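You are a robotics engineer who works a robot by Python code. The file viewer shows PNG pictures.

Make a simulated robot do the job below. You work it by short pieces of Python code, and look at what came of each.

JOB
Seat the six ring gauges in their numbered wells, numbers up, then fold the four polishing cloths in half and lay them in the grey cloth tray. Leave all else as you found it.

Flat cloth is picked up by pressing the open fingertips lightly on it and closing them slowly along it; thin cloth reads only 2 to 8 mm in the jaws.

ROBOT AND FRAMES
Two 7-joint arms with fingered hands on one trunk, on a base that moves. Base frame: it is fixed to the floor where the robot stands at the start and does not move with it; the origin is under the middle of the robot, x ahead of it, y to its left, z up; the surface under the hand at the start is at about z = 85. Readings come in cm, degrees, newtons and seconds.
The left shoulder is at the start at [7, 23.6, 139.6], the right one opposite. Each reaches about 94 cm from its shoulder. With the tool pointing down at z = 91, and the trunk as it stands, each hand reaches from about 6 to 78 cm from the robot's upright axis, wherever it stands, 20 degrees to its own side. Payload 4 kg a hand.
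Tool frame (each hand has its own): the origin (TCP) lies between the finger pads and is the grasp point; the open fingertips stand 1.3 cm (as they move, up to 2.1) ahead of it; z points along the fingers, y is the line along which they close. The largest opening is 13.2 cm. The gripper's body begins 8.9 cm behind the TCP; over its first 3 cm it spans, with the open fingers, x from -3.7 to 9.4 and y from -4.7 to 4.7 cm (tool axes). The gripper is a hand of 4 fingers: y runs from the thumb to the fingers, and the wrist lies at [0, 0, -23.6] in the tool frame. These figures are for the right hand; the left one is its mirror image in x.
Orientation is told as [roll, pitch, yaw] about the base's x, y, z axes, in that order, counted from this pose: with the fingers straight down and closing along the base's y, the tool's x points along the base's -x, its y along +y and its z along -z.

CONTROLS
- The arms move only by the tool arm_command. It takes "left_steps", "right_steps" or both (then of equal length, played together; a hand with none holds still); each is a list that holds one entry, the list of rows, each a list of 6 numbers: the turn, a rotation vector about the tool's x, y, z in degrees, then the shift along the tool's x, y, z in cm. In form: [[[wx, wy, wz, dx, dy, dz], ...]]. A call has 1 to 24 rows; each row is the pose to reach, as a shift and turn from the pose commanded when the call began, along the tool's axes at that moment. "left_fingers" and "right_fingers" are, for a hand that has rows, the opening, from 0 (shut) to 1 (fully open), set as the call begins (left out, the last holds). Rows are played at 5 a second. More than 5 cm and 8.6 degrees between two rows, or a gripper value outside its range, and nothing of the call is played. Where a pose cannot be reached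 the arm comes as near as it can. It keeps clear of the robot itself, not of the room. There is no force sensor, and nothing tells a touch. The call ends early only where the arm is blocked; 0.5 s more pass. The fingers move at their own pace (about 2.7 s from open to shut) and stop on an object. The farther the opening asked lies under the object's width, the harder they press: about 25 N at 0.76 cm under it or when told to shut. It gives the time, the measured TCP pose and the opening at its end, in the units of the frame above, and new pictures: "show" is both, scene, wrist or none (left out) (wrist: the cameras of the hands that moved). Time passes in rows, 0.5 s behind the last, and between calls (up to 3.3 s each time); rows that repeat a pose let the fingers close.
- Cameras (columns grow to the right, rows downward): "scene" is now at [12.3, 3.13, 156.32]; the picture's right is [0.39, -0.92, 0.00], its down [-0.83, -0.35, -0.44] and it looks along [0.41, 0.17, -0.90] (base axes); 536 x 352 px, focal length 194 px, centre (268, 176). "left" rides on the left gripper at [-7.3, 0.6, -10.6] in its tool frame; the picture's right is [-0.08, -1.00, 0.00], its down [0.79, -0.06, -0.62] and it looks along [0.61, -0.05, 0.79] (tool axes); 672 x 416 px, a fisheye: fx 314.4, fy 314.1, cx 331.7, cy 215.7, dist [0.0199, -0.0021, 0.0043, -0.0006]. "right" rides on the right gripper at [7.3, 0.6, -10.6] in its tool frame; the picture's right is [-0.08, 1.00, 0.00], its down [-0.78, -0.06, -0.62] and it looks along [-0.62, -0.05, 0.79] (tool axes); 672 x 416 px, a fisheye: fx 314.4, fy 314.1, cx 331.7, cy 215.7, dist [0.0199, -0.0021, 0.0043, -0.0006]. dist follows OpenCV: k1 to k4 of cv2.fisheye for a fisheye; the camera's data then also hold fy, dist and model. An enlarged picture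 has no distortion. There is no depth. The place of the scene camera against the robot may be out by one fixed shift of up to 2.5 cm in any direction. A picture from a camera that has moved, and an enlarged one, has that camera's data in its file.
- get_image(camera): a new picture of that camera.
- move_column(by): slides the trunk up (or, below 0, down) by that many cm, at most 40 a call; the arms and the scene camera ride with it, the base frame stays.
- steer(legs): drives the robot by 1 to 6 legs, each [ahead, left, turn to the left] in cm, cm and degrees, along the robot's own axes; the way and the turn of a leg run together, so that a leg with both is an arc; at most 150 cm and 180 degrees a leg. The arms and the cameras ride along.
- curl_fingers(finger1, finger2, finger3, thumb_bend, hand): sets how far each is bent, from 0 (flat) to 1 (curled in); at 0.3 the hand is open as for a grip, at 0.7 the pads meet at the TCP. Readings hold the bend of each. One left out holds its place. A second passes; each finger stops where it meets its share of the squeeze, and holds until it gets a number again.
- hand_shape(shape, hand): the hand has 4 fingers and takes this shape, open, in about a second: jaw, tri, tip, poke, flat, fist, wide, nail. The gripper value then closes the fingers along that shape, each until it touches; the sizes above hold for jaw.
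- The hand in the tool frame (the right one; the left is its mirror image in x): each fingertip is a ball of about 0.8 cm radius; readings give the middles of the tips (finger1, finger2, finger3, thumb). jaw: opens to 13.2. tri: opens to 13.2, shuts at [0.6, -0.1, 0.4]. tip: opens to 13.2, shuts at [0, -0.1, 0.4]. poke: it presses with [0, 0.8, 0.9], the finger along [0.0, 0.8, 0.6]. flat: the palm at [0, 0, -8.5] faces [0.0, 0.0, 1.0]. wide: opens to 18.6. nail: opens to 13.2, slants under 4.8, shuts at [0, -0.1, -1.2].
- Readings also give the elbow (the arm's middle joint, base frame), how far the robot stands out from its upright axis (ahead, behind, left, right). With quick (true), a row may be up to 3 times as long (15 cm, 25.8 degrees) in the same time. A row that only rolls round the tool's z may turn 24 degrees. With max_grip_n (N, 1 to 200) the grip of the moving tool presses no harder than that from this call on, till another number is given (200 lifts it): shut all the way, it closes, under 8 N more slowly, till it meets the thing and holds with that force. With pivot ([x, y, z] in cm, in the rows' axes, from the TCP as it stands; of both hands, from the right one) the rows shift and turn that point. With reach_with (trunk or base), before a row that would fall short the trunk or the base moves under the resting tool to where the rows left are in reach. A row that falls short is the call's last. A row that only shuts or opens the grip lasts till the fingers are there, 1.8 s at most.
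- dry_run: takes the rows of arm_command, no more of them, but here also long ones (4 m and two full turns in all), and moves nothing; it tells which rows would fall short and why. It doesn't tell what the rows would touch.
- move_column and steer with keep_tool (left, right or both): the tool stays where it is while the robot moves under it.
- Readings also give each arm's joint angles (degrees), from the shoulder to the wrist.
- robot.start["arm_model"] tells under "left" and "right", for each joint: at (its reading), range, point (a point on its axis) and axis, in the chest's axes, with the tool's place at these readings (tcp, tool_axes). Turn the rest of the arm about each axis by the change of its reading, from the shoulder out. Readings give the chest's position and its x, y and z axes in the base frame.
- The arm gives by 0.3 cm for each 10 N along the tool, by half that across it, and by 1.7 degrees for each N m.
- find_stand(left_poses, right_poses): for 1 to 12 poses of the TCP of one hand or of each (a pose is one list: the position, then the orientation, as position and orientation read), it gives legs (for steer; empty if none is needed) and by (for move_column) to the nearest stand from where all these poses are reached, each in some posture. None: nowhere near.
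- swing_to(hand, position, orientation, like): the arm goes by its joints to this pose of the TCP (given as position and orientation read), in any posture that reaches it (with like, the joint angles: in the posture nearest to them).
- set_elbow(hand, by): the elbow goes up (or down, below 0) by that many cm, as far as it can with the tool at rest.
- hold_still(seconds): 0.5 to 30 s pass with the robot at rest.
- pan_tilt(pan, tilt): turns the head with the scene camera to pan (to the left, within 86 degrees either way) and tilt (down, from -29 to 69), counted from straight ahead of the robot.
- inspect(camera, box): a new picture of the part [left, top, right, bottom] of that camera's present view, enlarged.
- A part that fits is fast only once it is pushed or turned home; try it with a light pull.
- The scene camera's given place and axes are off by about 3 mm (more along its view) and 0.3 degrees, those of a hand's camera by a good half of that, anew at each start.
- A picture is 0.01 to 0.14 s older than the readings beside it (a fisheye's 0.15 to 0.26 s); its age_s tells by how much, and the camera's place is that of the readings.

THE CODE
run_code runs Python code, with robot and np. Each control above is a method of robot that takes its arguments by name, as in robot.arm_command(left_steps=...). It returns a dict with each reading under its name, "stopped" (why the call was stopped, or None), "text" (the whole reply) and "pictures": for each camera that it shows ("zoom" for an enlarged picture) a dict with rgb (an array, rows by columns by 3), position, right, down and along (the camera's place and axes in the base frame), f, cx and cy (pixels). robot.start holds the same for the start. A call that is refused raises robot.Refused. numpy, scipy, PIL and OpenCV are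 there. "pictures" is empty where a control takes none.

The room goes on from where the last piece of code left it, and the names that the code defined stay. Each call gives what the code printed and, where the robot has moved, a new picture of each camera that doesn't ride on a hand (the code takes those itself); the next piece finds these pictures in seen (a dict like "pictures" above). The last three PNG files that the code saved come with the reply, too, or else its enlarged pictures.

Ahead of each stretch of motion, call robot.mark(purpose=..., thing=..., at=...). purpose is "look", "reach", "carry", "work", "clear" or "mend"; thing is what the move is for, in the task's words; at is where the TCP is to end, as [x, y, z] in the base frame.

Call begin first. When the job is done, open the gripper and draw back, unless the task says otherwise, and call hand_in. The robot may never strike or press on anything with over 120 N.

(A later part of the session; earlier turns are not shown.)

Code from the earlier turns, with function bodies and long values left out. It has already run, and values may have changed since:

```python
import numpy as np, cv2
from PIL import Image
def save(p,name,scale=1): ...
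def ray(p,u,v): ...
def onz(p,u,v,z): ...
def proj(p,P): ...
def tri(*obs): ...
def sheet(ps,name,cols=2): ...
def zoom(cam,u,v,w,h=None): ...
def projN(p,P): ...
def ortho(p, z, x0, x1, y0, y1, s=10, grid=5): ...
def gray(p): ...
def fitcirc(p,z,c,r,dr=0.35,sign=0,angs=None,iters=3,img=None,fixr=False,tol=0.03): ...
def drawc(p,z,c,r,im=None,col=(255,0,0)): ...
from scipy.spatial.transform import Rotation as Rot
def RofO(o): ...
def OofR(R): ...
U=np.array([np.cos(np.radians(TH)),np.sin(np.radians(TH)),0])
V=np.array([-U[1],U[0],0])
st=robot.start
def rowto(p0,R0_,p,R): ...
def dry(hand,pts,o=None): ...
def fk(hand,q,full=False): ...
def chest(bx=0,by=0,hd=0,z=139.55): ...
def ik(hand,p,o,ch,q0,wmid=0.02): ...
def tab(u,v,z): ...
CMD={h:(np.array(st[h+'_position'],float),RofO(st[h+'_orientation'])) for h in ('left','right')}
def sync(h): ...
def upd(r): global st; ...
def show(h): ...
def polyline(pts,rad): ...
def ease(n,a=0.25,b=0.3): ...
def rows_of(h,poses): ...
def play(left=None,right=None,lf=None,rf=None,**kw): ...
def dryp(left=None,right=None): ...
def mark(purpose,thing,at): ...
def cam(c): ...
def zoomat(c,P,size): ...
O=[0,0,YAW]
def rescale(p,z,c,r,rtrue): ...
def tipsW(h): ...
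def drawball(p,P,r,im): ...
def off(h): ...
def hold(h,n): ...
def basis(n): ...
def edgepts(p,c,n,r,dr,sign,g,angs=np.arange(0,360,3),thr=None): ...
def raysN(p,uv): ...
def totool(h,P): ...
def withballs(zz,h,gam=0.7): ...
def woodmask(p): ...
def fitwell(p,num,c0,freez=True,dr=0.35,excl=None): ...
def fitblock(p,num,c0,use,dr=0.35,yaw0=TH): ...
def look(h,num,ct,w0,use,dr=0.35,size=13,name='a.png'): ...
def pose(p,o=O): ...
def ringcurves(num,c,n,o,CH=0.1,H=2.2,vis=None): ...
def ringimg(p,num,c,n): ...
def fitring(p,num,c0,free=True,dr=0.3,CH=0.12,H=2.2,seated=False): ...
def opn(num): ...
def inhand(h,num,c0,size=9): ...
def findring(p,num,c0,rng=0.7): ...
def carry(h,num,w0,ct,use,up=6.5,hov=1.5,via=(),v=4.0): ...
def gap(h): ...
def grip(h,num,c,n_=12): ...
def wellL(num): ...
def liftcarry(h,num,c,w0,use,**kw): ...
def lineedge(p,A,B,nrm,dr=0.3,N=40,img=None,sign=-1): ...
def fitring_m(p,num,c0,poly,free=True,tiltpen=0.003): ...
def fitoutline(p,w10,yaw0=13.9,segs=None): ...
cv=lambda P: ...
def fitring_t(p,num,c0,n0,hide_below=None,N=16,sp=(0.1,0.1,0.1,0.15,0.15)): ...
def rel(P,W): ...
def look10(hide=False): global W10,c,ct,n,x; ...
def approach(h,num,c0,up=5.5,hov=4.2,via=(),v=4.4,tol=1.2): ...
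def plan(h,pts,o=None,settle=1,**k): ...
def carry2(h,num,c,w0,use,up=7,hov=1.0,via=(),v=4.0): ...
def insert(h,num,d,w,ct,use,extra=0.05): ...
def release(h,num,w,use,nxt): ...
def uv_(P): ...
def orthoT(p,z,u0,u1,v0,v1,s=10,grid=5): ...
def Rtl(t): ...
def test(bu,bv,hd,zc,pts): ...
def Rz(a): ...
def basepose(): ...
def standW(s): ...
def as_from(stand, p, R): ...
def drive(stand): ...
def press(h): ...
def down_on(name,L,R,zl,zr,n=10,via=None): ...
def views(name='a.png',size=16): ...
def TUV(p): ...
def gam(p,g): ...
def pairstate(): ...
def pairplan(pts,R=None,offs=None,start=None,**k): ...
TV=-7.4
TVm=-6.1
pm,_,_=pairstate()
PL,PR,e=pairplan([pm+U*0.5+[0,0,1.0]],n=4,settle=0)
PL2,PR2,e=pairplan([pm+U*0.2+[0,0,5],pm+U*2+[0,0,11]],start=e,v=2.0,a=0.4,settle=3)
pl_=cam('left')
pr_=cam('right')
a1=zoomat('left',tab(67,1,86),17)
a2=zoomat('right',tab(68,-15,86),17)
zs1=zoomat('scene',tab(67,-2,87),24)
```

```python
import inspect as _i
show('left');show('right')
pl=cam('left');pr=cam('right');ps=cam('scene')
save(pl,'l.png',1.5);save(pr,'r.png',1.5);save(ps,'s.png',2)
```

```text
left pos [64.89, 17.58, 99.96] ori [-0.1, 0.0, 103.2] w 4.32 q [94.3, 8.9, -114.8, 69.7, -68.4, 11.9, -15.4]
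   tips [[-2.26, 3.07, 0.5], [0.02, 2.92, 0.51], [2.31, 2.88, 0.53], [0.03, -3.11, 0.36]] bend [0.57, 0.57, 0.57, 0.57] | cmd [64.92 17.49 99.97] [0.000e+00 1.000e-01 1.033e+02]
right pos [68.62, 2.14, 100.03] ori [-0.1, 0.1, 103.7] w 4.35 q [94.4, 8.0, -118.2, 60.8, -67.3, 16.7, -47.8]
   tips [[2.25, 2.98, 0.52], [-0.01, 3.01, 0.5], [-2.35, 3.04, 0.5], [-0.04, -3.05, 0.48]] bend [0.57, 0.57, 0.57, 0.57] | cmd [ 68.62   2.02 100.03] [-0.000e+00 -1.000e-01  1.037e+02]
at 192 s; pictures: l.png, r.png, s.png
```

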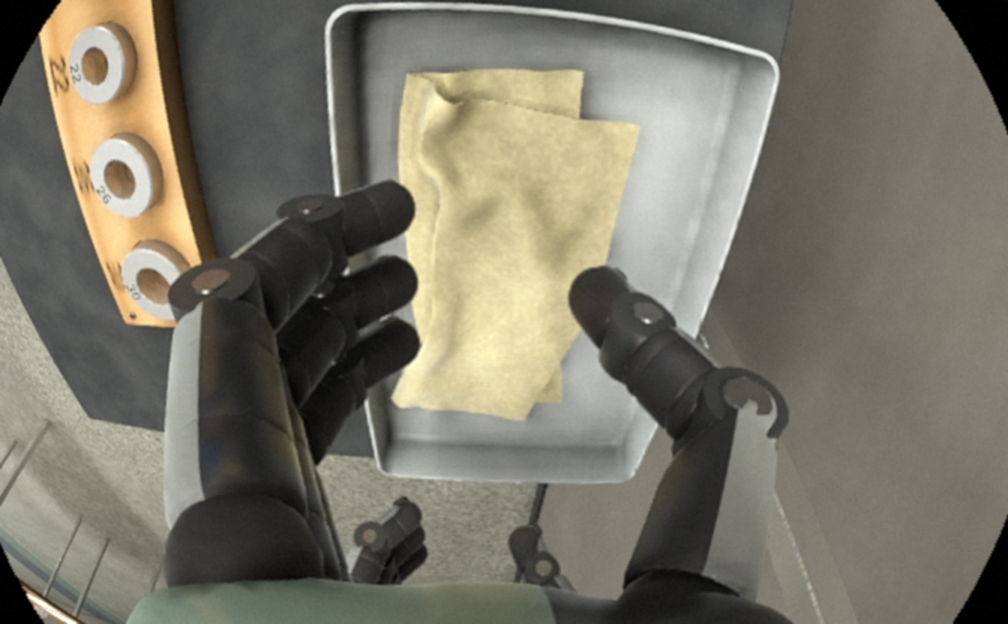

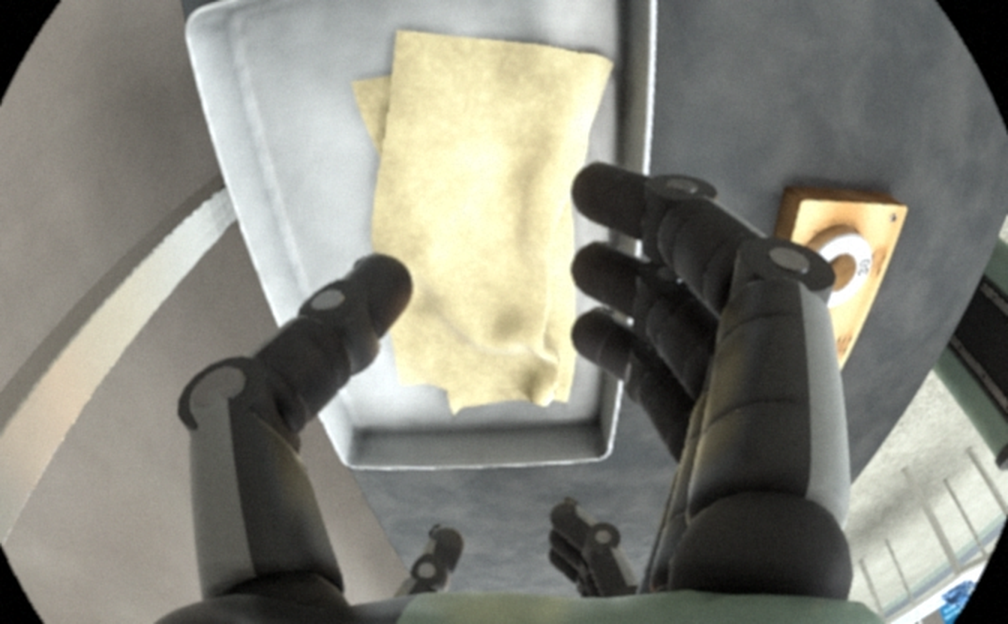

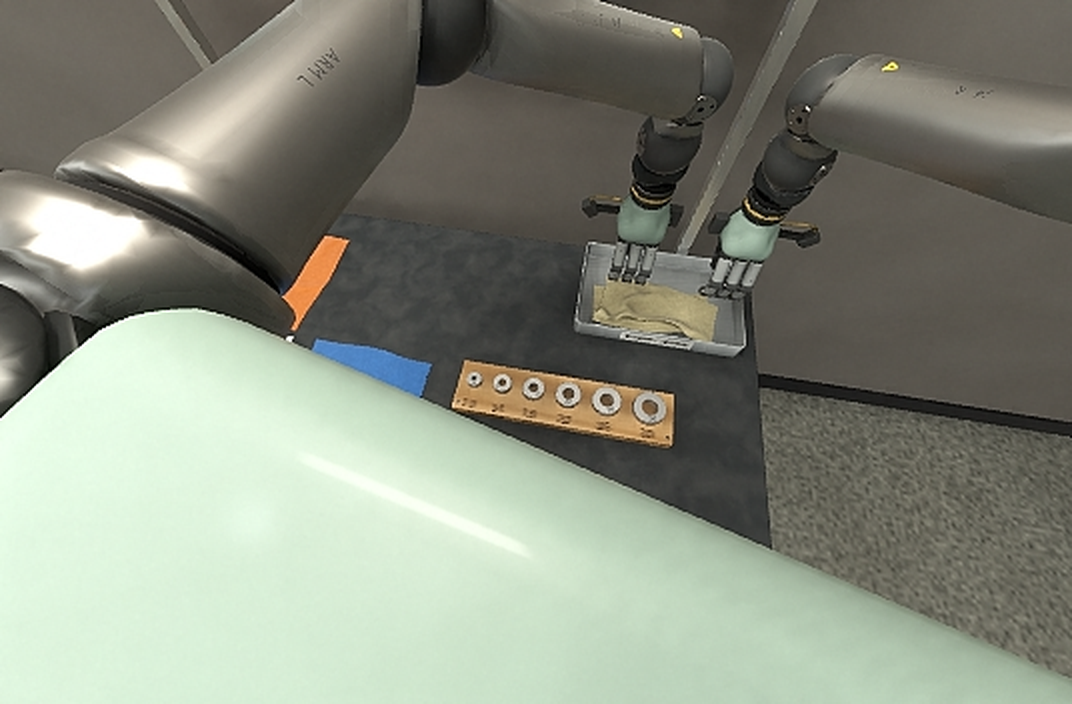

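```python
a=orthoT(pl,85.7,56,83,-26,12,s=22,grid=2)
b=orthoT(pr,85.7,56,83,-26,12,s=22,grid=2)
Image.fromarray(a).save('a.png');Image.fromarray(b).save('b.png')
z=zoomat('scene',tab(68,-7,86),22)
save(z,'z.png',1.5)
```

```text
at 192 s; pictures: a.png, b.png, z.png
```

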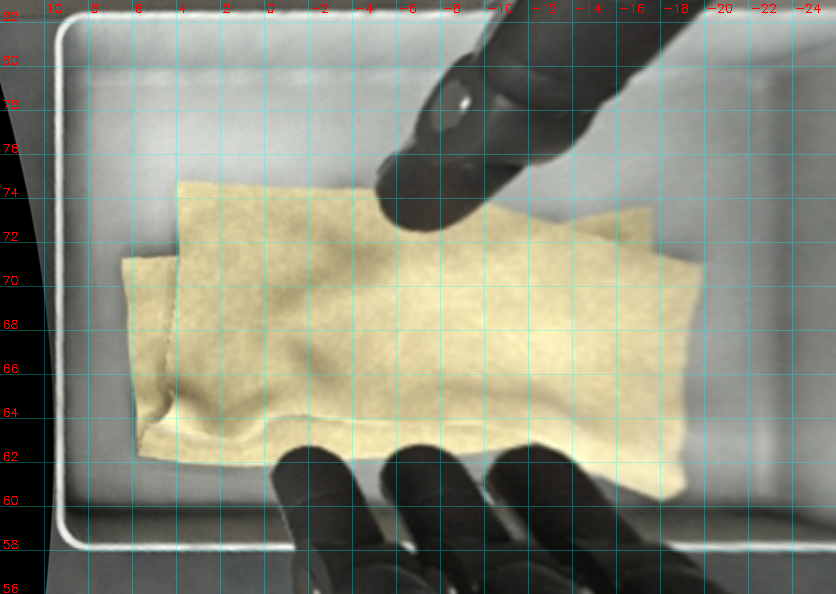

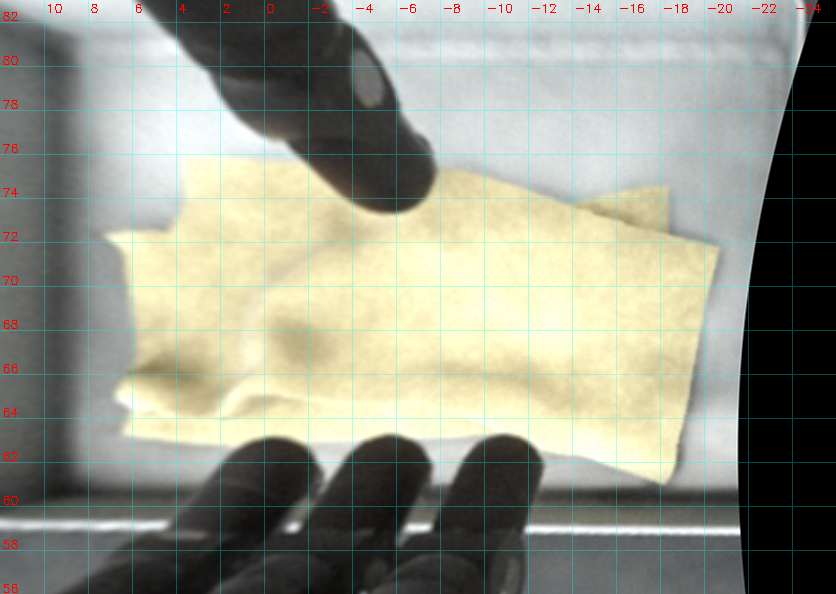

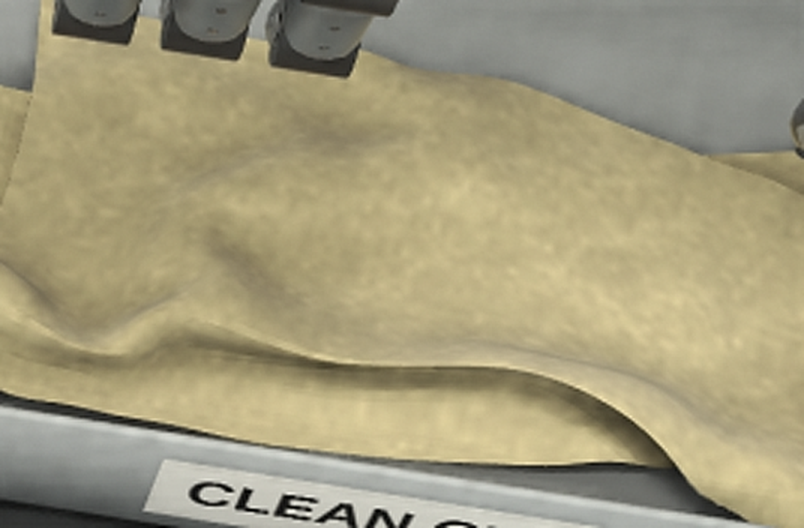

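```python
Oy=[0,0,83.5]
tgt=tab(71.2,2.6,86.75)
mark('mend','yellow polishing cloth',tgt)
r=upd(robot.curl_fingers(finger1=0.56,finger2=1.0,finger3=1.0,hand='left')); show('left')
P=plan('left',[tgt+[0,0,5],tgt+[0,0,1.8]],Oy,rad=3,b=0.45,rot=(0,0.8))
print(len(P)); print(dryp(P,None))
pl=cam('left'); save(pl,'l.png',1.5)
```

```text
left pos [64.89, 17.58, 99.94] ori [-0.1, 0.0, 103.1] w 5.1 q [94.3, 8.9, -114.8, 69.7, -68.4, 11.9, -15.4]
   tips [[-2.29, 3.12, 0.55], [-0.02, -0.4, -0.73], [2.3, -0.39, -0.65], [0.03, -3.11, 0.36]] bend [0.56, 0.78, 0.78, 0.57] | cmd [64.92 17.49 99.97] [0.000e+00 1.000e-01 1.033e+02]
6
6 rows: every row is in reach
left fingertips at the last pose, as now bent (base frame): [[65.8, 21.9, 88.0], [69.0, 19.2, 89.2], [68.8, 16.9, 89.3], [71.7, 18.9, 88.2]]
None
at 193 s; pictures: scene, l.png
```

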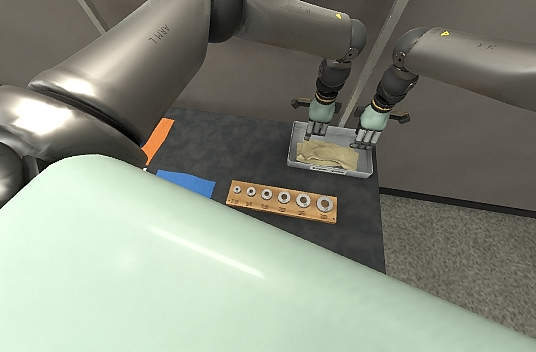

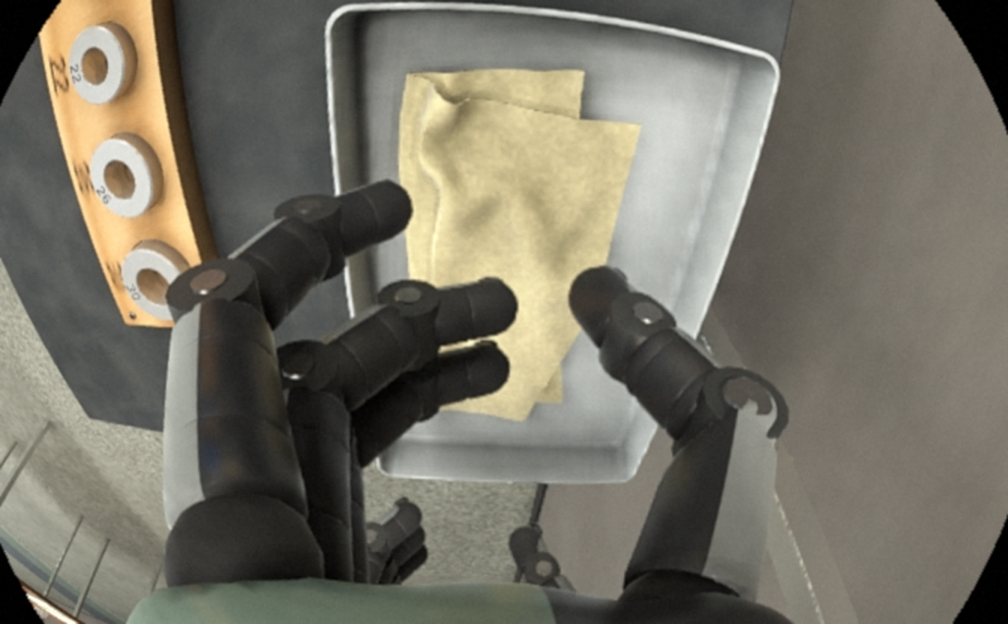

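```python
r=play(left=P,max_grip_n=200); show('left')
pl=cam('left'); save(pl,'l.png',1.5)
a=orthoT(pl,85.65,60,80,-8,11,s=40,grid=1)
def tipsW(h):
    p=np.array(st[h+'_position']); R=RofO(st[h+'_orientation'])
    k=[k for k in st if k.startswith(h) and 'tip' in k][0]
    return [p+R@np.array(t) for t in st[k]]
def drawpts(im,pts,u1,v1,s,col=(255,0,255)):
    for P_ in pts:
        q=uv_(P_); cv2.circle(im,(int((v1-q[1])*s),int((u1-q[0])*s)),int(0.3*s),col,2)
print([k for k in st])
T=tipsW('left'); print([uv_(t) for t in T])
drawpts(a,T,80,11,40)
Image.fromarray(a).save('a.png')
```

```text
left pos [68.67, 19.19, 88.53] ori [-0.3, 0.1, 83.4] w 5.16 q [82.5, -1.0, -127.6, 44.3, -56.4, 19.6, -43.4]
   tips [[-2.29, 3.12, 0.55], [-0.03, -2.12, -4.31], [2.32, -2.22, -4.31], [0.05, -3.22, 0.39]] bend [0.56, 1.0, 1.0, 0.37] | cmd [68.63 19.15 88.55] [ 0.   0.  83.5]
['stopped', 'text', 'time', 'left_position', 'left_orientation', 'left_grip_width', 'left_shape', 'left_bend', 'left_fingertips', 'left_joint angles', 'left_elbow', 'right_position', 'right_orientation', 'right_grip_width', 'right_shape', 'right_bend', 'right_fingertips', 'right_joint angles', 'right_elbow', "left joints allow a turn about the tool's z of", 'trunk travel left (down, up)', 'robot x, y, heading', 'stands out', 'chest position', 'chest axes', 'head pan, tilt', 'pictures']
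[array([69.1,  5.8, 88. ]), array([73.2,  1.9, 92.9]), array([72.5, -0.3, 92.9]), array([74.3,  1.5, 88.2])]
at 195 s; pictures: scene, l.png, a.png
```

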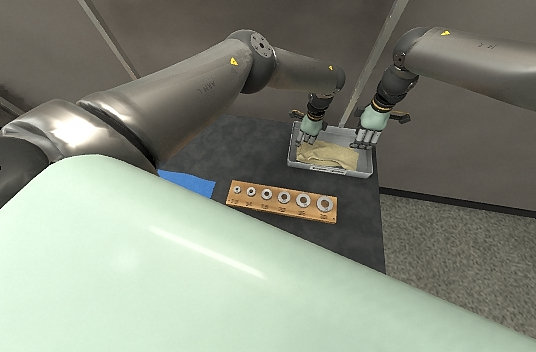

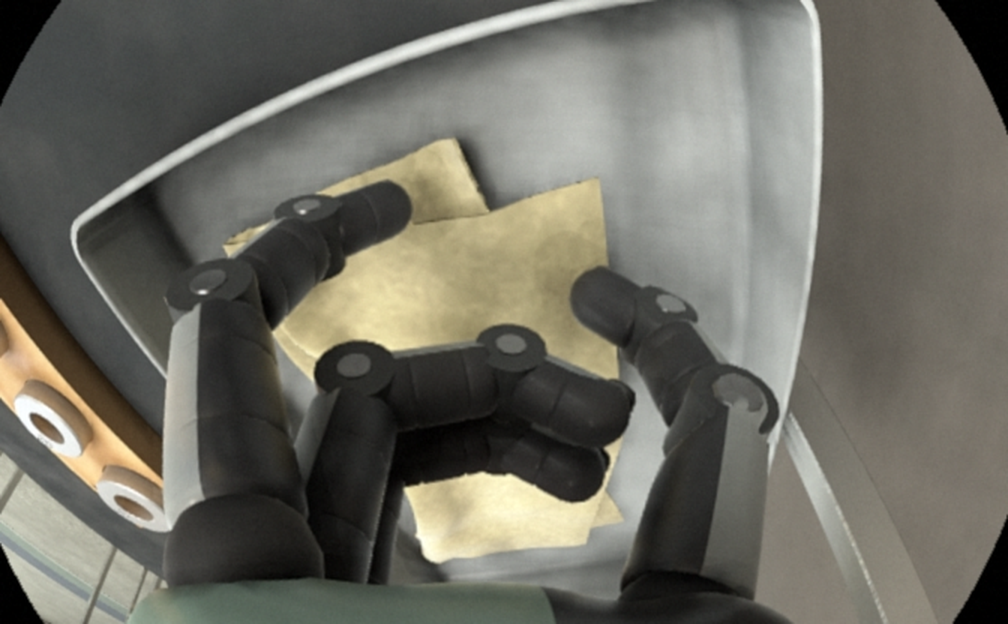

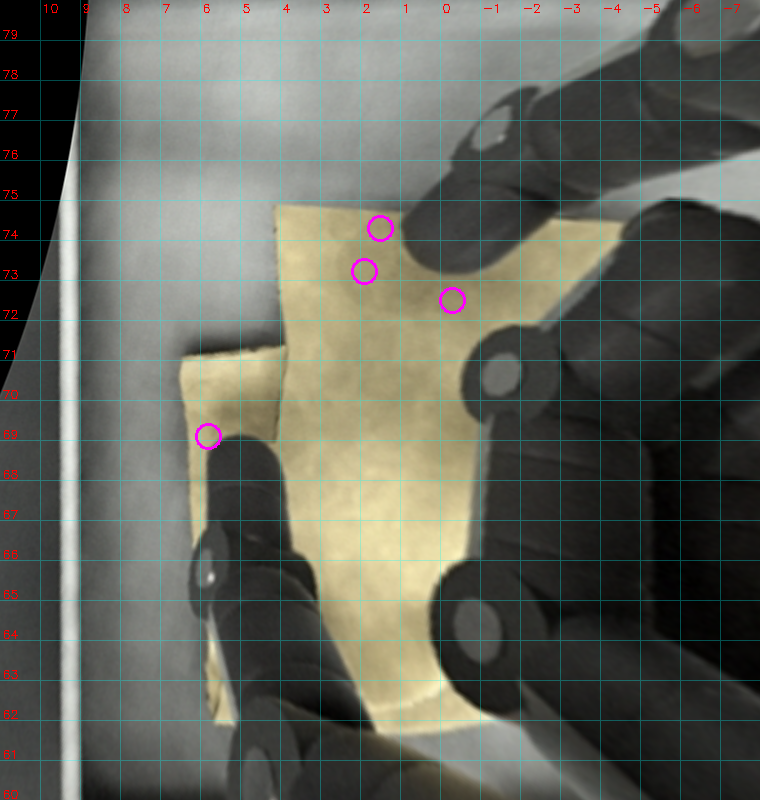

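```python
tgt=tab(71.1,2.55,86.8)
r=play(left=plan('left',[tgt],Oy,n=3)); show('left'); print(press('left'))
pl=cam('left'); save(pl,'l.png',1.5)
```

```text
left pos [68.66, 19.1, 86.89] ori [-0.2, 0.1, 83.5] w 5.13 q [80.1, -2.8, -129.0, 40.0, -55.3, 20.8, -44.2]
   tips [[-2.29, 3.12, 0.55], [-0.05, -2.19, -4.5], [2.35, -2.22, -4.39], [0.05, -3.11, 0.37]] bend [0.56, 1.0, 1.0, 0.37] | cmd [68.54 19.08 86.8 ] [-0.   0.  83.5]
0.09000000000000341
at 196 s; pictures: scene, l.png
```

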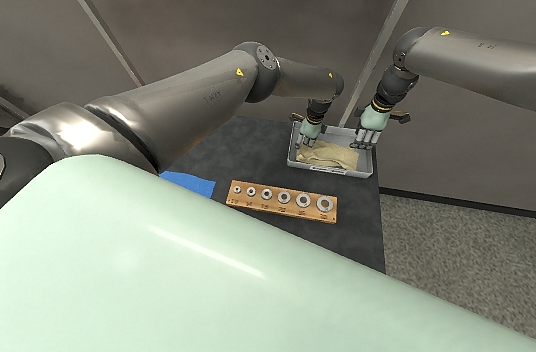

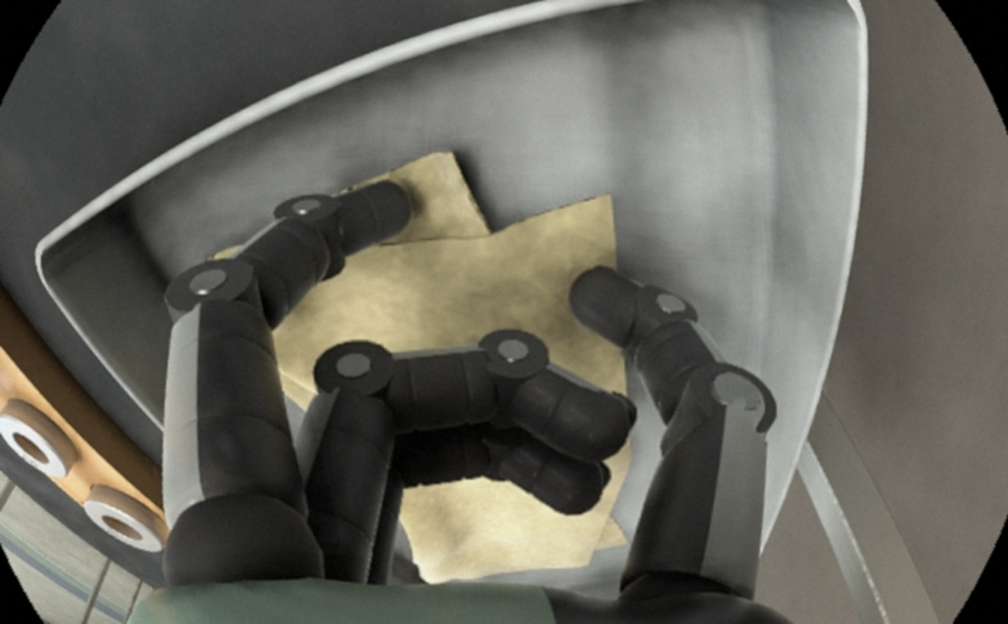

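```python
tgt=tab(71.1,2.55,86.7)
r=play(left=[(tgt,RofO(Oy))]); print(press('left'))
r=upd(robot.curl_fingers(finger1=0.70,hand='left')); show('left'); print(press('left'))
pl=cam('left'); save(pl,'l.png',1.5)
pr=cam('right')
a=orthoT(pl,85.65,60,80,-8,11,s=40,grid=1); drawpts(a,tipsW('left'),80,11,40); Image.fromarray(a).save('a.png')
b=orthoT(pr,85.7,56,83,-26,12,s=22,grid=2); Image.fromarray(b).save('b.png')
```

```text
0.1700000000000017
left pos [68.67, 19.13, 86.88] ori [-0.1, -0.1, 83.5] w 3.16 q [80.0, -3.1, -129.3, 39.5, -55.5, 21.1, -44.3]
   tips [[-2.3, 0.95, 0.57], [-0.05, -2.19, -4.5], [2.35, -2.22, -4.39], [-0.06, -3.07, 0.27]] bend [0.69, 1.0, 1.0, 0.37] | cmd [68.54 19.08 86.7 ] [ 0.   0.  83.5]
0.1799999999999926
at 197 s; pictures: scene, l.png, a.png, b.png
```

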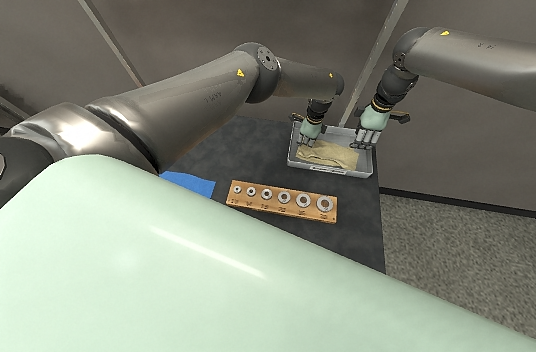

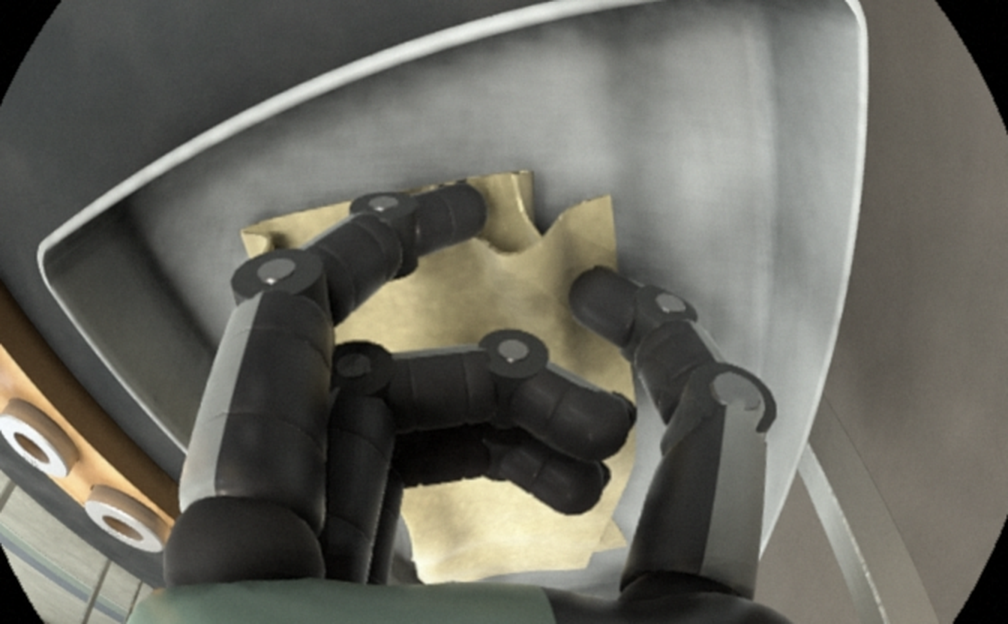

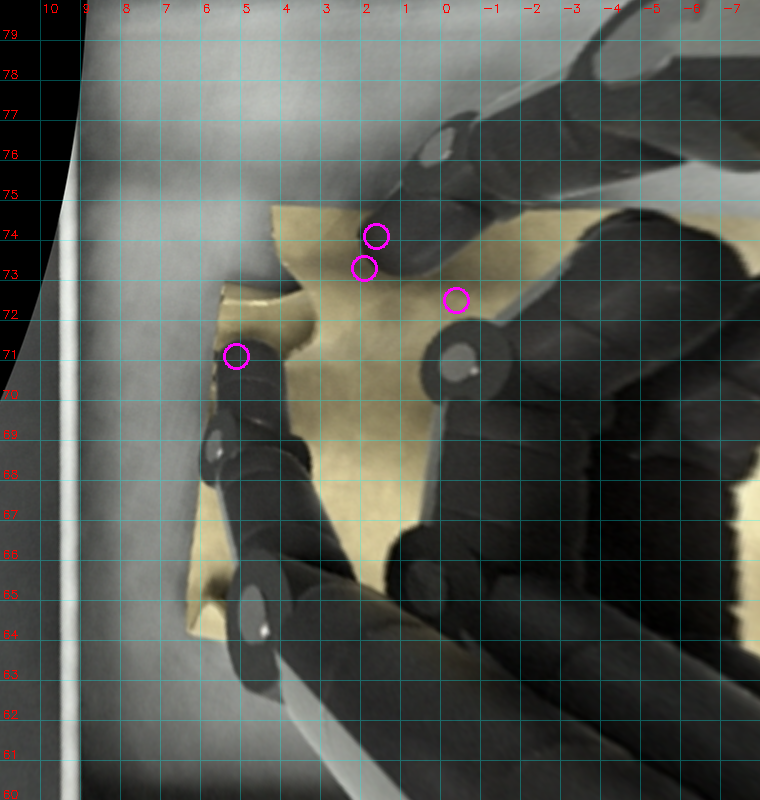

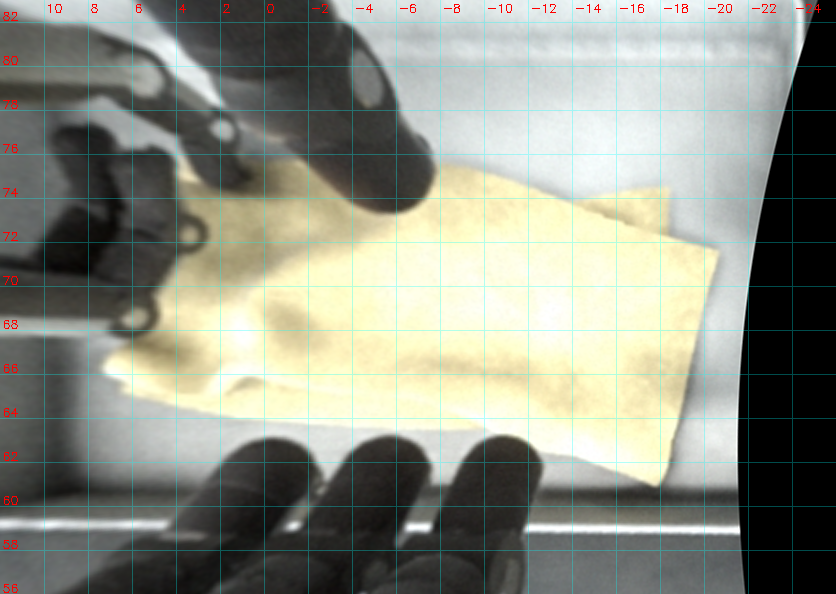

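```python
p0,R0=CMD['left']; tip=p0+R0@np.array([-2.3,0.95,0.57])
def about(p,R,c,axis,deg):
    M=Rot.from_rotvec(np.radians(deg)*np.array(axis)/np.linalg.norm(axis)).as_matrix(); return c+M@(p-c),M@R
ax=R0[:,0]
for sgn in (1,-1):
    p1,R1=about(p0,R0,tip,ax,sgn*12)
    th=p1+R1@np.array([0,-3.1,0.3]); print(sgn,th[2])
    if th[2]>p0[2]: S=sgn
P=[about(p0,R0,tip,ax,S*a_) for a_ in (4,9,13)]
up=tab(68.5,3.0,100)
P+=plan('left',[P[-1][0]+[0,0,4],up],O,start=P[-1],rad=3,a=0.45,rot=(0.25,1))
print(len(P)); dryp(P,None)
mark('clear','yellow polishing cloth',up)
r=play(left=P); show('left')
pl=cam('left'); pr=cam('right'); save(pl,'l.png',1.5)
a=orthoT(pl,85.7,56,83,-26,12,s=22,grid=2); Image.fromarray(a).save('a.png')
b=orthoT(pr,85.7,56,83,-26,12,s=22,grid=2); Image.fromarray(b).save('b.png')
```

```text
1 87.23614220001006
-1 85.55205750438621
30
30 rows: every row is in reach
left fingertips at the last pose, as now bent (base frame): [[63.7, 17.9, 99.5], [65.6, 21.2, 104.4], [67.9, 21.5, 104.4], [65.5, 22.1, 99.7]]
left pos [65.9, 19.02, 100.0] ori [0.0, 0.2, -172.9] w 3.05 q [92.5, 10.5, -111.6, 67.2, -71.0, 10.0, 64.3]
   tips [[-2.28, 0.76, 0.54], [-0.05, -2.19, -4.5], [2.35, -2.22, -4.39], [0.02, -3.23, 0.41]] bend [0.7, 1.0, 1.0, 0.37] | cmd [ 65.91  18.91 100.  ] [  0.    0.  103.5]
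at 204 s; pictures: scene, l.png, a.png, b.png
```

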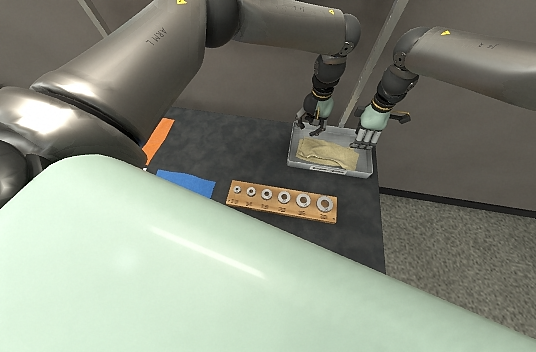

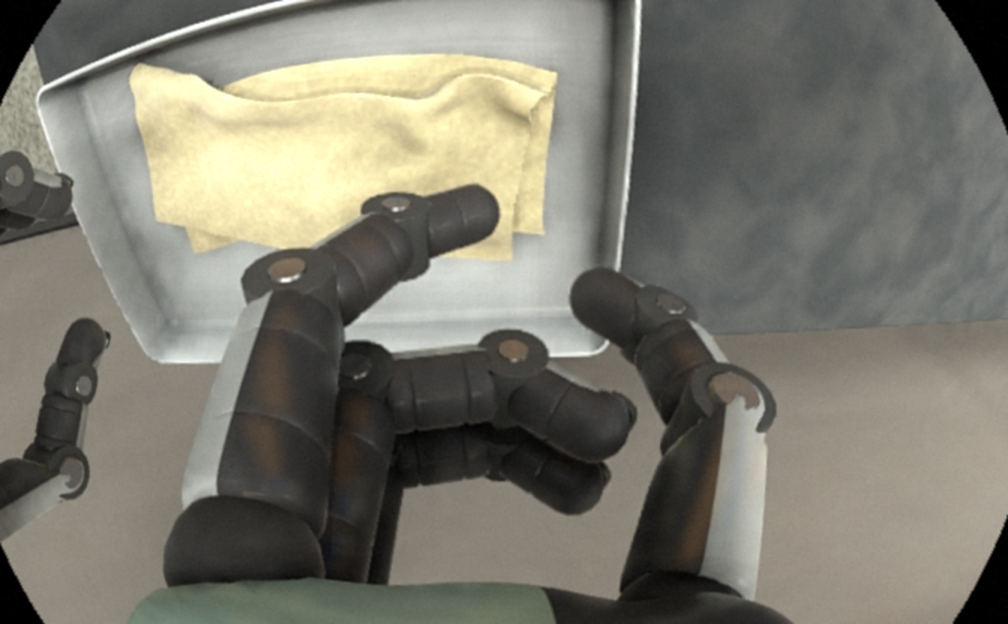

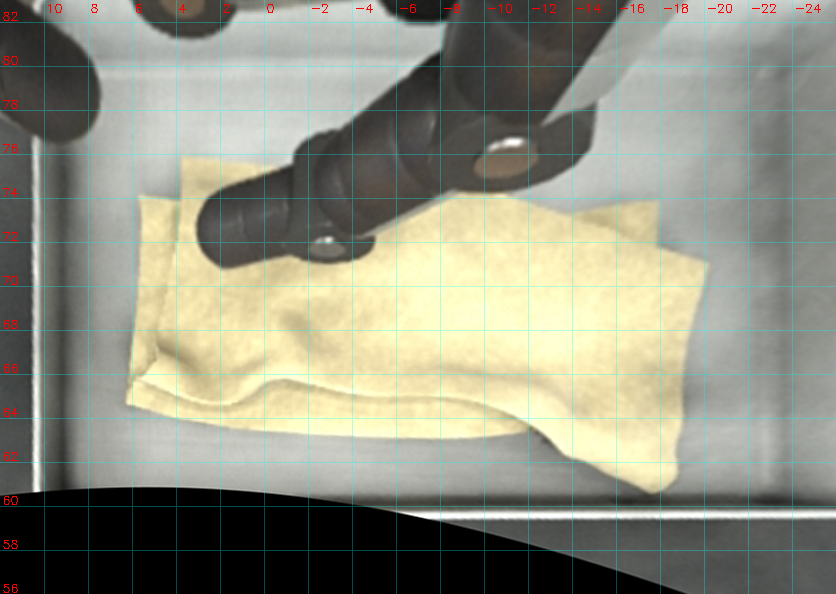

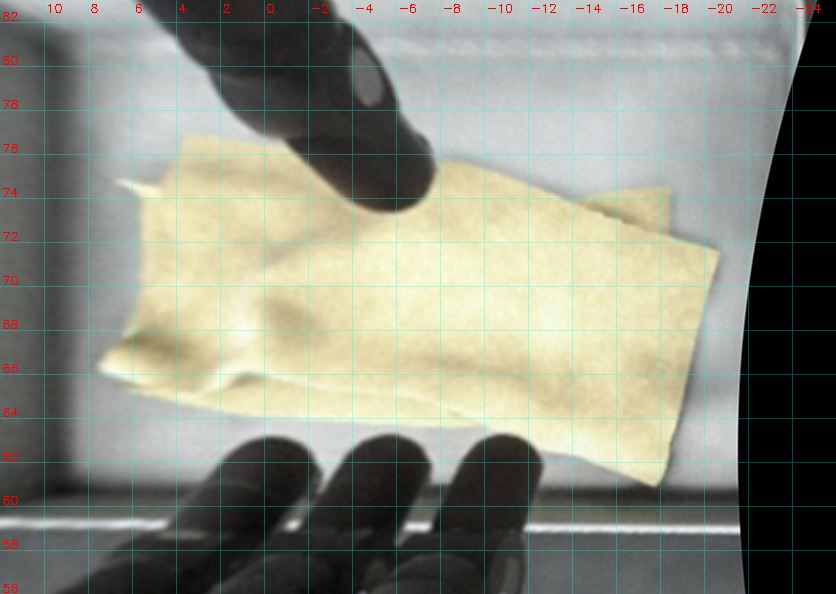

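```python
R0=np.diag([-1.,1,-1])
print(np.round(RofO(st['left_orientation'])-CMD['left'][1],2)); print(np.round(RofO(st['right_orientation'])-CMD['right'][1],2))
import types
used={}
for n_,f_ in list(globals().items()):
    if isinstance(f_,types.FunctionType) and f_.__globals__ is globals():
        def names(c):
            s=set(c.co_names)
            for k in c.co_consts:
                if isinstance(k,types.CodeType): s|=names(k)
            return s
        for g in names(f_.__code__):
            if g in globals() and not isinstance(globals()[g],(types.FunctionType,types.ModuleType,type)): used.setdefault(g,[]).append(n_)
for g,v_ in used.items(): print(g,v_[:5],str(globals()[g])[:70].replace('\n',' '))
```

```text
[[-0.  0.  0.]
 [ 0.  0.  0.]
 [ 0. -0.  0.]]
[[ 0.  0.  0.]
 [ 0. -0. -0.]
 [ 0. -0.  0.]]
robot ['zoom', 'dry', 'play', 'dryp', 'mark'] <__main__.Robot object at 0x7fede1bbc980>
x ['fitcirc', 'ik', 'fitwell', 'fitblock', '_fr'] [43.07126395 11.78461203 87.13706308 13.96703107]
CMD ['f', 'sync', 'show', 'rows_of', 'play'] {'left': (array([ 65.90700346,  18.90811719, 100.        ]), array([[ 
T ['f', 'OofR', 'rowto', 'fk', 'ik'] [array([65.83667222, 21.82210629, 87.95967539]), array([70.75781887, 1
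R0 ['RofO', 'OofR'] [[-1.  0.  0.]  [ 0.  1.  0.]  [ 0.  0. -1.]]
st ['dry', 'sync', 'upd', 'show', 'tipsW'] {'stopped': None, 'text': "time: 204.1\nleft_position: [65.9, 19.02, 1
YAW ['dry'] 103.5
AM ['fk', 'ik'] {'left': {'at': [-26.79, 129.75, 10.64, 103.76, -59.53, 28.81, -145.08
U ['tab', 'rel', 'look10', 'uv_', 'orthoT'] [0.97236992 0.23344536 0.        ]
Zv ['tab', 'fitwell', 'fitblock', 'findring', '_fr'] [0. 0. 1.]
V ['tab', 'rel', 'look10', 'uv_', 'orthoT'] [-0.23344536  0.97236992  0.        ]
RR ['fitwell', 'fitblock', 'look', 'ringcurves', 'opn'] {30: 2.9, 14: 1.7, 26: 2.5999999999999996, 22: 2.3, 18: 2.0, 10: 1.4}
WS ['fitblock', 'wellL'] {30: 0, 26: 7.68, 22: 14.76, 18: 21.24, 14: 27.12, 10: 32.4}
HB ['look', 'carry', 'insert', 'liftcarry', 'carry2'] 2.2
Rt ['carry', 'approach', 'grip', 'liftcarry', 'carry2'] [[ 0.23344536 -0.97236992  0.        ]  [-0.97236992 -0.23344536  0.  
DZ ['insert', 'grip'] {'left': 0.18, 'right': 0.0}
TH ['release', 'test', 'standW', 'drive'] 13.5
O ['approach', 'down_on'] [0, 0, 103.5]
WANT ['approach'] [ 0.2  -0.08 -0.15]
DX ['grip'] {'right': 0.45, 'left': 0.2}
W18 ['wellL'] [39.91475569 24.92072844 87.20268237]
VB ['wellL'] [-0.24022804  0.97071648  0.        ]
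W10 ['look10'] [37.23122149 35.72160528 87.23666697]
c ['look10'] [43.23391685 11.73072532 88.40542287]
ct ['look10'] [ 0.11998791 -0.04909461 -0.20539685]
segs ['look10'] [(3.78, 2.4, 3.78, -0.8, 'u', 3.78), (np.float64(-5.779999999999996), 
n ['look10'] [-0.00659875  0.00397198  0.99997034]
ARC ['drive'] True
W0 ['down_on'] 0.47
at 204 s; pictures: none, as the robot has not moved
```

```python
mark('mend','yellow polishing cloth',tab(73,-18,86.8))
r=upd(robot.curl_fingers(finger1=0.9,finger2=0.5,finger3=0.9,thumb_bend=0.68,hand='right')); show('right')
pr=cam('right'); save(pr,'r.png',1.5)
```

```text
right pos [68.58, 2.15, 100.07] ori [0.0, 0.1, 103.7] w 1.67 q [94.5, 8.0, -118.2, 60.9, -67.4, 16.7, -47.8]
   tips [[2.28, 0.77, -0.05], [0.03, 3.98, 0.5], [-2.31, 0.86, -0.07], [0.03, -1.4, 0.39]] bend [0.72, 0.5, 0.72, 0.68] | cmd [ 68.62   2.02 100.03] [-0.000e+00 -1.000e-01  1.037e+02]
at 205 s; pictures: scene, r.png
```

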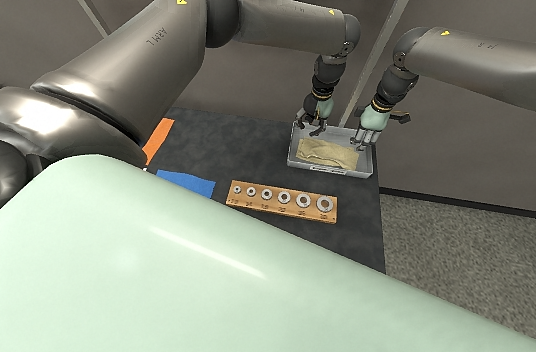

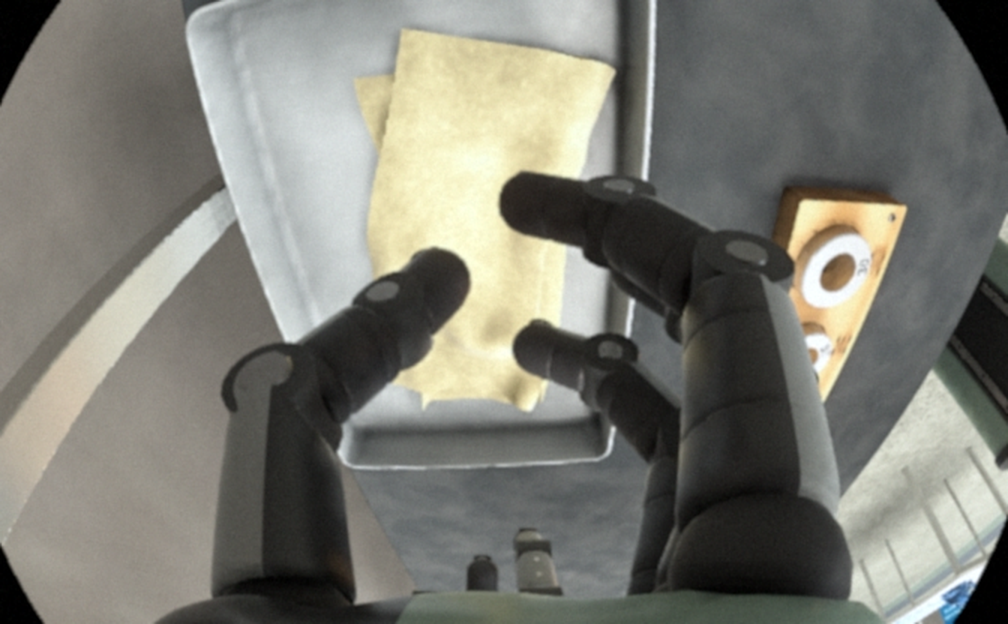

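```python
Ry_=RofO([0,0,120.5])
for sg in (1,-1):
    Rr=Ry_@Rot.from_rotvec([0,np.radians(12*sg),0]).as_matrix()
    if (-Rr[:,2])@V>0: Rrr=Rr
thumbW=tab(74.0,-17.55,86.30)
tgtR=thumbW-Rrr@np.array([0.03,-1.4,0.39])
print(uv_(tgtR),uv_(tgtR+Rrr@np.array([0.03,3.98,0.5])))
mark('mend','yellow polishing cloth',tgtR)
PR=plan('right',[tgtR+[0,0,6]+0.8*V,tgtR+[0,0,1.8]],OofR(Rrr),rad=3,n=8,b=0.45,rot=(0,0.75))
PL=plan('left',[tab(67.2,3,100)],O,n=8)
print(np.round(rows_of('left',PL)[:3],1))
dryp(PL,PR)
```

```text
[ 72.6 -17.9  86.7] [ 68.9 -19.1  86.2]
[[ 0.  -0.   4.7 -0.1  0.   0. ]
 [ 0.  -0.  15.4 -0.2  0.   0. ]
 [ 0.  -0.  29.2 -0.5  0.1  0. ]]
9 rows: right hand would fall short: row 6, 7, 8, 9 (row 6: joint 3 at its end (1 is at the shoulder); short by 1.0 cm and 0.0 degrees; another posture of the arm reaches the last pose; with reach_with the robot looks for a place from which the rows are in reach)
left fingertips at the last pose, as now bent (base frame): [[63.3, 20.8, 99.5], [66.7, 19.2, 104.4], [67.3, 17.0, 104.4], [67.7, 19.5, 99.6]]
right fingertips at the last pose, as now bent (base frame): [[75.3, -2.6, 89.1], [71.4, -2.4, 88.0], [72.9, 1.3, 88.1], [76.0, 0.3, 88.1]]
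at 205 s; pictures: scene
```

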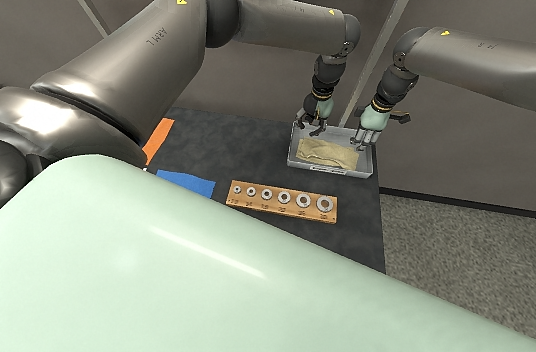

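```python
def poseR(psi,roll,thumbW,th=(0.03,-1.4,0.39)):
    Ry_=RofO([0,0,103.5+psi])
    cand=[Ry_@Rot.from_rotvec([0,np.radians(roll*sg),0]).as_matrix() for sg in (1,-1)]
    Rr=max(cand,key=lambda R_:(-R_[:,2])@V*np.sign(roll or 1))
    return thumbW-Rr@np.array(th),Rr
for psi,roll in ((17,8),(17,4),(17,0),(12,6)):
    t_,R_=poseR(psi,roll,thumbW)
    PR=plan('right',[t_+[0,0,6]+0.8*V,t_],OofR(R_),rad=3,n=8,b=0.45,rot=(0,0.75))
    print(psi,roll); dryp(None,PR)
print({k:v for k,v in robot.start['arm_model']['right'].items() if k in('range',)})
```

```text
17 8
9 rows: right hand would fall short: row 5, 6, 7, 8, 9 (row 5: joint 3 at its end (1 is at the shoulder); short by 1.0 cm and 2.0 degrees; another posture of the arm reaches the last pose; with reach_with the robot looks for a place from which the rows are in reach)
right fingertips at the last pose, as now bent (base frame): [[75.3, -2.6, 87.1], [71.4, -2.4, 86.2], [72.9, 1.2, 86.5], [76.0, 0.3, 86.3]]
17 4
9 rows: right hand would fall short: row 5, 6, 7, 8, 9 (row 5: joint 3 at its end (1 is at the shoulder); short by 1.3 cm and 2.0 degrees; another posture of the arm reaches the last pose; with reach_with the robot looks for a place from which the rows are in reach)
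right fingertips at the last pose, as now bent (base frame): [[75.3, -2.7, 87.0], [71.4, -2.4, 86.2], [72.9, 1.2, 86.6], [76.0, 0.3, 86.3]]
17 0
9 rows: right hand would fall short: row 5, 6, 7, 8, 9 (row 5: joint 3 at its end (1 is at the shoulder); short by 1.6 cm and 2.0 degrees; another posture of the arm reaches the last pose; with reach_with the robot looks for a place from which the rows are in reach)
right fingertips at the last pose, as now bent (base frame): [[75.4, -2.7, 86.8], [71.3, -2.4, 86.2], [72.9, 1.2, 86.8], [76.0, 0.3, 86.3]]
12 6
9 rows: right hand would fall short: row 5, 6, 7, 8, 9 (row 5: joint 3 at its end (1 is at the shoulder); short by 1.6 cm and 2.0 degrees; another posture of the arm reaches the last pose; with reach_with the robot looks for a place from which the rows are in reach)
right fingertips at the last pose, as now bent (base frame): [[75.1, -2.6, 87.1], [71.1, -2.0, 86.2], [73.0, 1.5, 86.6], [76.0, 0.3, 86.3]]
{'range': [[-66.0, 170.0], [-23.0, 147.0], [-147.0, 147.0], [2.0, 144.0], [-84.0, 84.0], [-115.0, 115.0], [-172.0, 172.0]]}
at 205 s; pictures: scene
```

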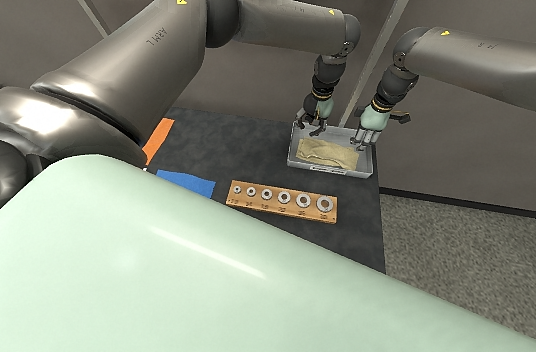

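```python
print(st['chest position'],st['robot x, y, heading'])
t_,R_=poseR(17,10,thumbW)
b_,h_=basepose()
for zc in (139.5,136.5,135,133):
    ch=chest(b_[0],b_[1],h_,zc)
    q,e1,e2,el=ik('right',t_,OofR(R_),ch,np.array(st['right_joint angles']))
    print(zc,q.astype(int),round(e1,2),round(e2,2))
for zc in (139.5,135.5):
    print('zc',zc)
    print(' blue'); test(-2,42,5,zc,[(35.7,49.3,86.4,0),(35.7,49.3,105,0)])
    print(' tray'); test(7,9,-12,zc,[(78,-6.1,105.5,20),(77,-6.1,97,20),(66,-6.1,89,0)])
    print(' orange'); test(3,63,13,zc,[(63.5,78,86.4,0),(63.5,78,105,10)])
    print(' white'); test(-3,65,15,zc,[(36.3,78.7,86.4,0),(36.3,78.7,105,0)])
```

```text
[5.01, 10.55, 139.58] [4.21, 10.48, 0.7]
139.5 [  74  -13 -147   17  -53   31  -68] 1.22 1.3
136.5 [  77  -13 -147   19  -56   33  -69] 0.55 0.6
135 [  79  -13 -147   20  -57   34  -69] 0.25 0.3
133 [  83  -11 -146   26  -57   33  -67] 0.03 0.0
zc 139.5
 blue
    (35.7, 49.3, 86.4, 0)  l [75, 29, -115, 108, -63, -22, -18] e0.0 r [77, 14, -117, 104, -63, -19, 3] e0.0
    (35.7, 49.3, 105, 0)  l [109, 29, -120, 129, -64, 1, 0] e0.0 r [109, 14, -117, 124, -61, 4, 22] e0.0
 tray
    (78, -6.1, 105.5, 20)  l [97, 9, -113, 66, -66, -4, -20] e0.0 r [92, 11, -105, 57, -62, -2, -55] e0.0
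    (77, -6.1, 97, 20)  l [83, 10, -104, 60, -65, -17, -28] e0.0 r [79, 12, -95, 52, -60, -13, -65] e0.0
    (66, -6.1, 89, 0)  l [80, 6, -112, 59, -65, 3, -22] e0.0 r [79, 8, -112, 51, -65, 6, -56] e0.0
 orange
    (63.5, 78, 86.4, 0)  l [75, -1, -114, 33, -64, 11, -64] e0.0 r [75, 5, -109, 50, -65, 1, -29] e0.0
    (63.5, 78, 105, 10)  l [100, 17, -115, 79, -63, 6, -40] e0.0 r [104, 12, -119, 86, -64, 6, -4] e0.0
 white
    (36.3, 78.7, 86.4, 0)  l [76, 26, -113, 99, -63, -16, -33] e0.0 r [77, 16, -116, 102, -63, -18, 10] e0.0
    (36.3, 78.7, 105, 0)  l [109, 26, -120, 119, -63, 5, -16] e0.0 r [109, 15, -118, 122, -61, 5, 28] e0.0
zc 135.5
 blue
    (35.7, 49.3, 86.4, 0)  l [83, 29, -118, 114, -63, -18, -13] e0.0 r [84, 14, -119, 110, -63, -15, 9] e0.0
    (35.7, 49.3, 105, 0)  l [116, 30, -119, 131, -64, 8, 2] e0.0 r [116, 15, -115, 126, -61, 10, 23] e0.0
 tray
    (78, -6.1, 105.5, 20)  l [103, 9, -116, 68, -66, 2, -17] e0.0 r [98, 11, -109, 59, -63, 3, -51] e0.0
    (77, -6.1, 97, 20)  l [90, 10, -109, 65, -65, -10, -22] e0.0 r [86, 13, -101, 57, -61, -8, -58] e0.0
    (66, -6.1, 89, 0)  l [86, 8, -115, 66, -65, 7, -17] e0.0 r [85, 10, -115, 58, -65, 10, -50] e0.0
 orange
    (63.5, 78, 86.4, 0)  l [80, 3, -114, 44, -66, 10, -58] e0.0 r [82, 7, -113, 59, -65, 5, -23] e0.0
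    (63.5, 78, 105, 10)  l [106, 17, -117, 81, -64, 11, -38] e0.0 r [110, 12, -120, 88, -64, 10, -2] e0.0
 white
    (36.3, 78.7, 86.4, 0)  l [84, 26, -116, 105, -63, -12, -28] e0.0 r [84, 15, -118, 107, -63, -14, 15] e0.0
    (36.3, 78.7, 105, 0)  l [115, 26, -120, 121, -63, 11, -14] e0.0 r [115, 16, -116, 124, -61, 11, 30] e0.0
at 205 s; pictures: none, as the robot has not moved
```

```python
mark('mend','yellow polishing cloth',t_)
r=upd(robot.move_column(by=-8,keep_tool='left')); sync('left'); sync('right'); show('left'); show('right'); print(r['stopped'],st['chest position'])
tgtR,Rrr=poseR(17,10,thumbW)
PR=plan('right',[tgtR+[0,0,4.5]+0.3*V,tgtR+[0,0,1.8]],OofR(Rrr),rad=2,n=7,b=0.45,rot=(0,0.8))
PL=plan('left',[tab(67.2,3,100)],O,n=7)
dryp(PL,PR+[(tgtR,Rrr)])
```

```text
left pos [65.92, 19.06, 100.05] ori [0.0, 0.2, -173.0] w 3.05 q [100.3, 11.8, -108.9, 70.9, -77.1, 14.6, 65.4]
   tips [[-2.28, 0.76, 0.54], [-0.05, -2.19, -4.5], [2.35, -2.22, -4.39], [0.02, -3.23, 0.41]] bend [0.7, 1.0, 1.0, 0.37] | cmd [ 65.92  19.06 100.05] [   0.     0.2 -173. ]
right pos [68.59, 2.16, 92.13] ori [-0.1, 0.1, 103.7] w 1.94 q [94.9, 7.9, -118.7, 61.1, -67.1, 17.2, -47.5]
   tips [[2.32, -1.79, -2.23], [0.03, 3.98, 0.5], [-2.29, -1.8, -2.32], [0.02, -1.36, 0.38]] bend [0.88, 0.5, 0.89, 0.68] | cmd [68.59  2.16 92.13] [-1.000e-01  1.000e-01  1.037e+02]
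None [4.97, 10.56, 131.47]
9 rows: every row is in reach
left fingertips at the last pose, as now bent (base frame): [[63.3, 20.6, 99.4], [66.7, 19.1, 104.3], [67.3, 16.9, 104.3], [67.7, 19.3, 99.5]]
right fingertips at the last pose, as now bent (base frame): [[77.3, -1.1, 89.2], [71.4, -2.5, 86.1], [75.0, 2.8, 88.5], [75.9, 0.2, 86.2]]
at 207 s; pictures: scene
```

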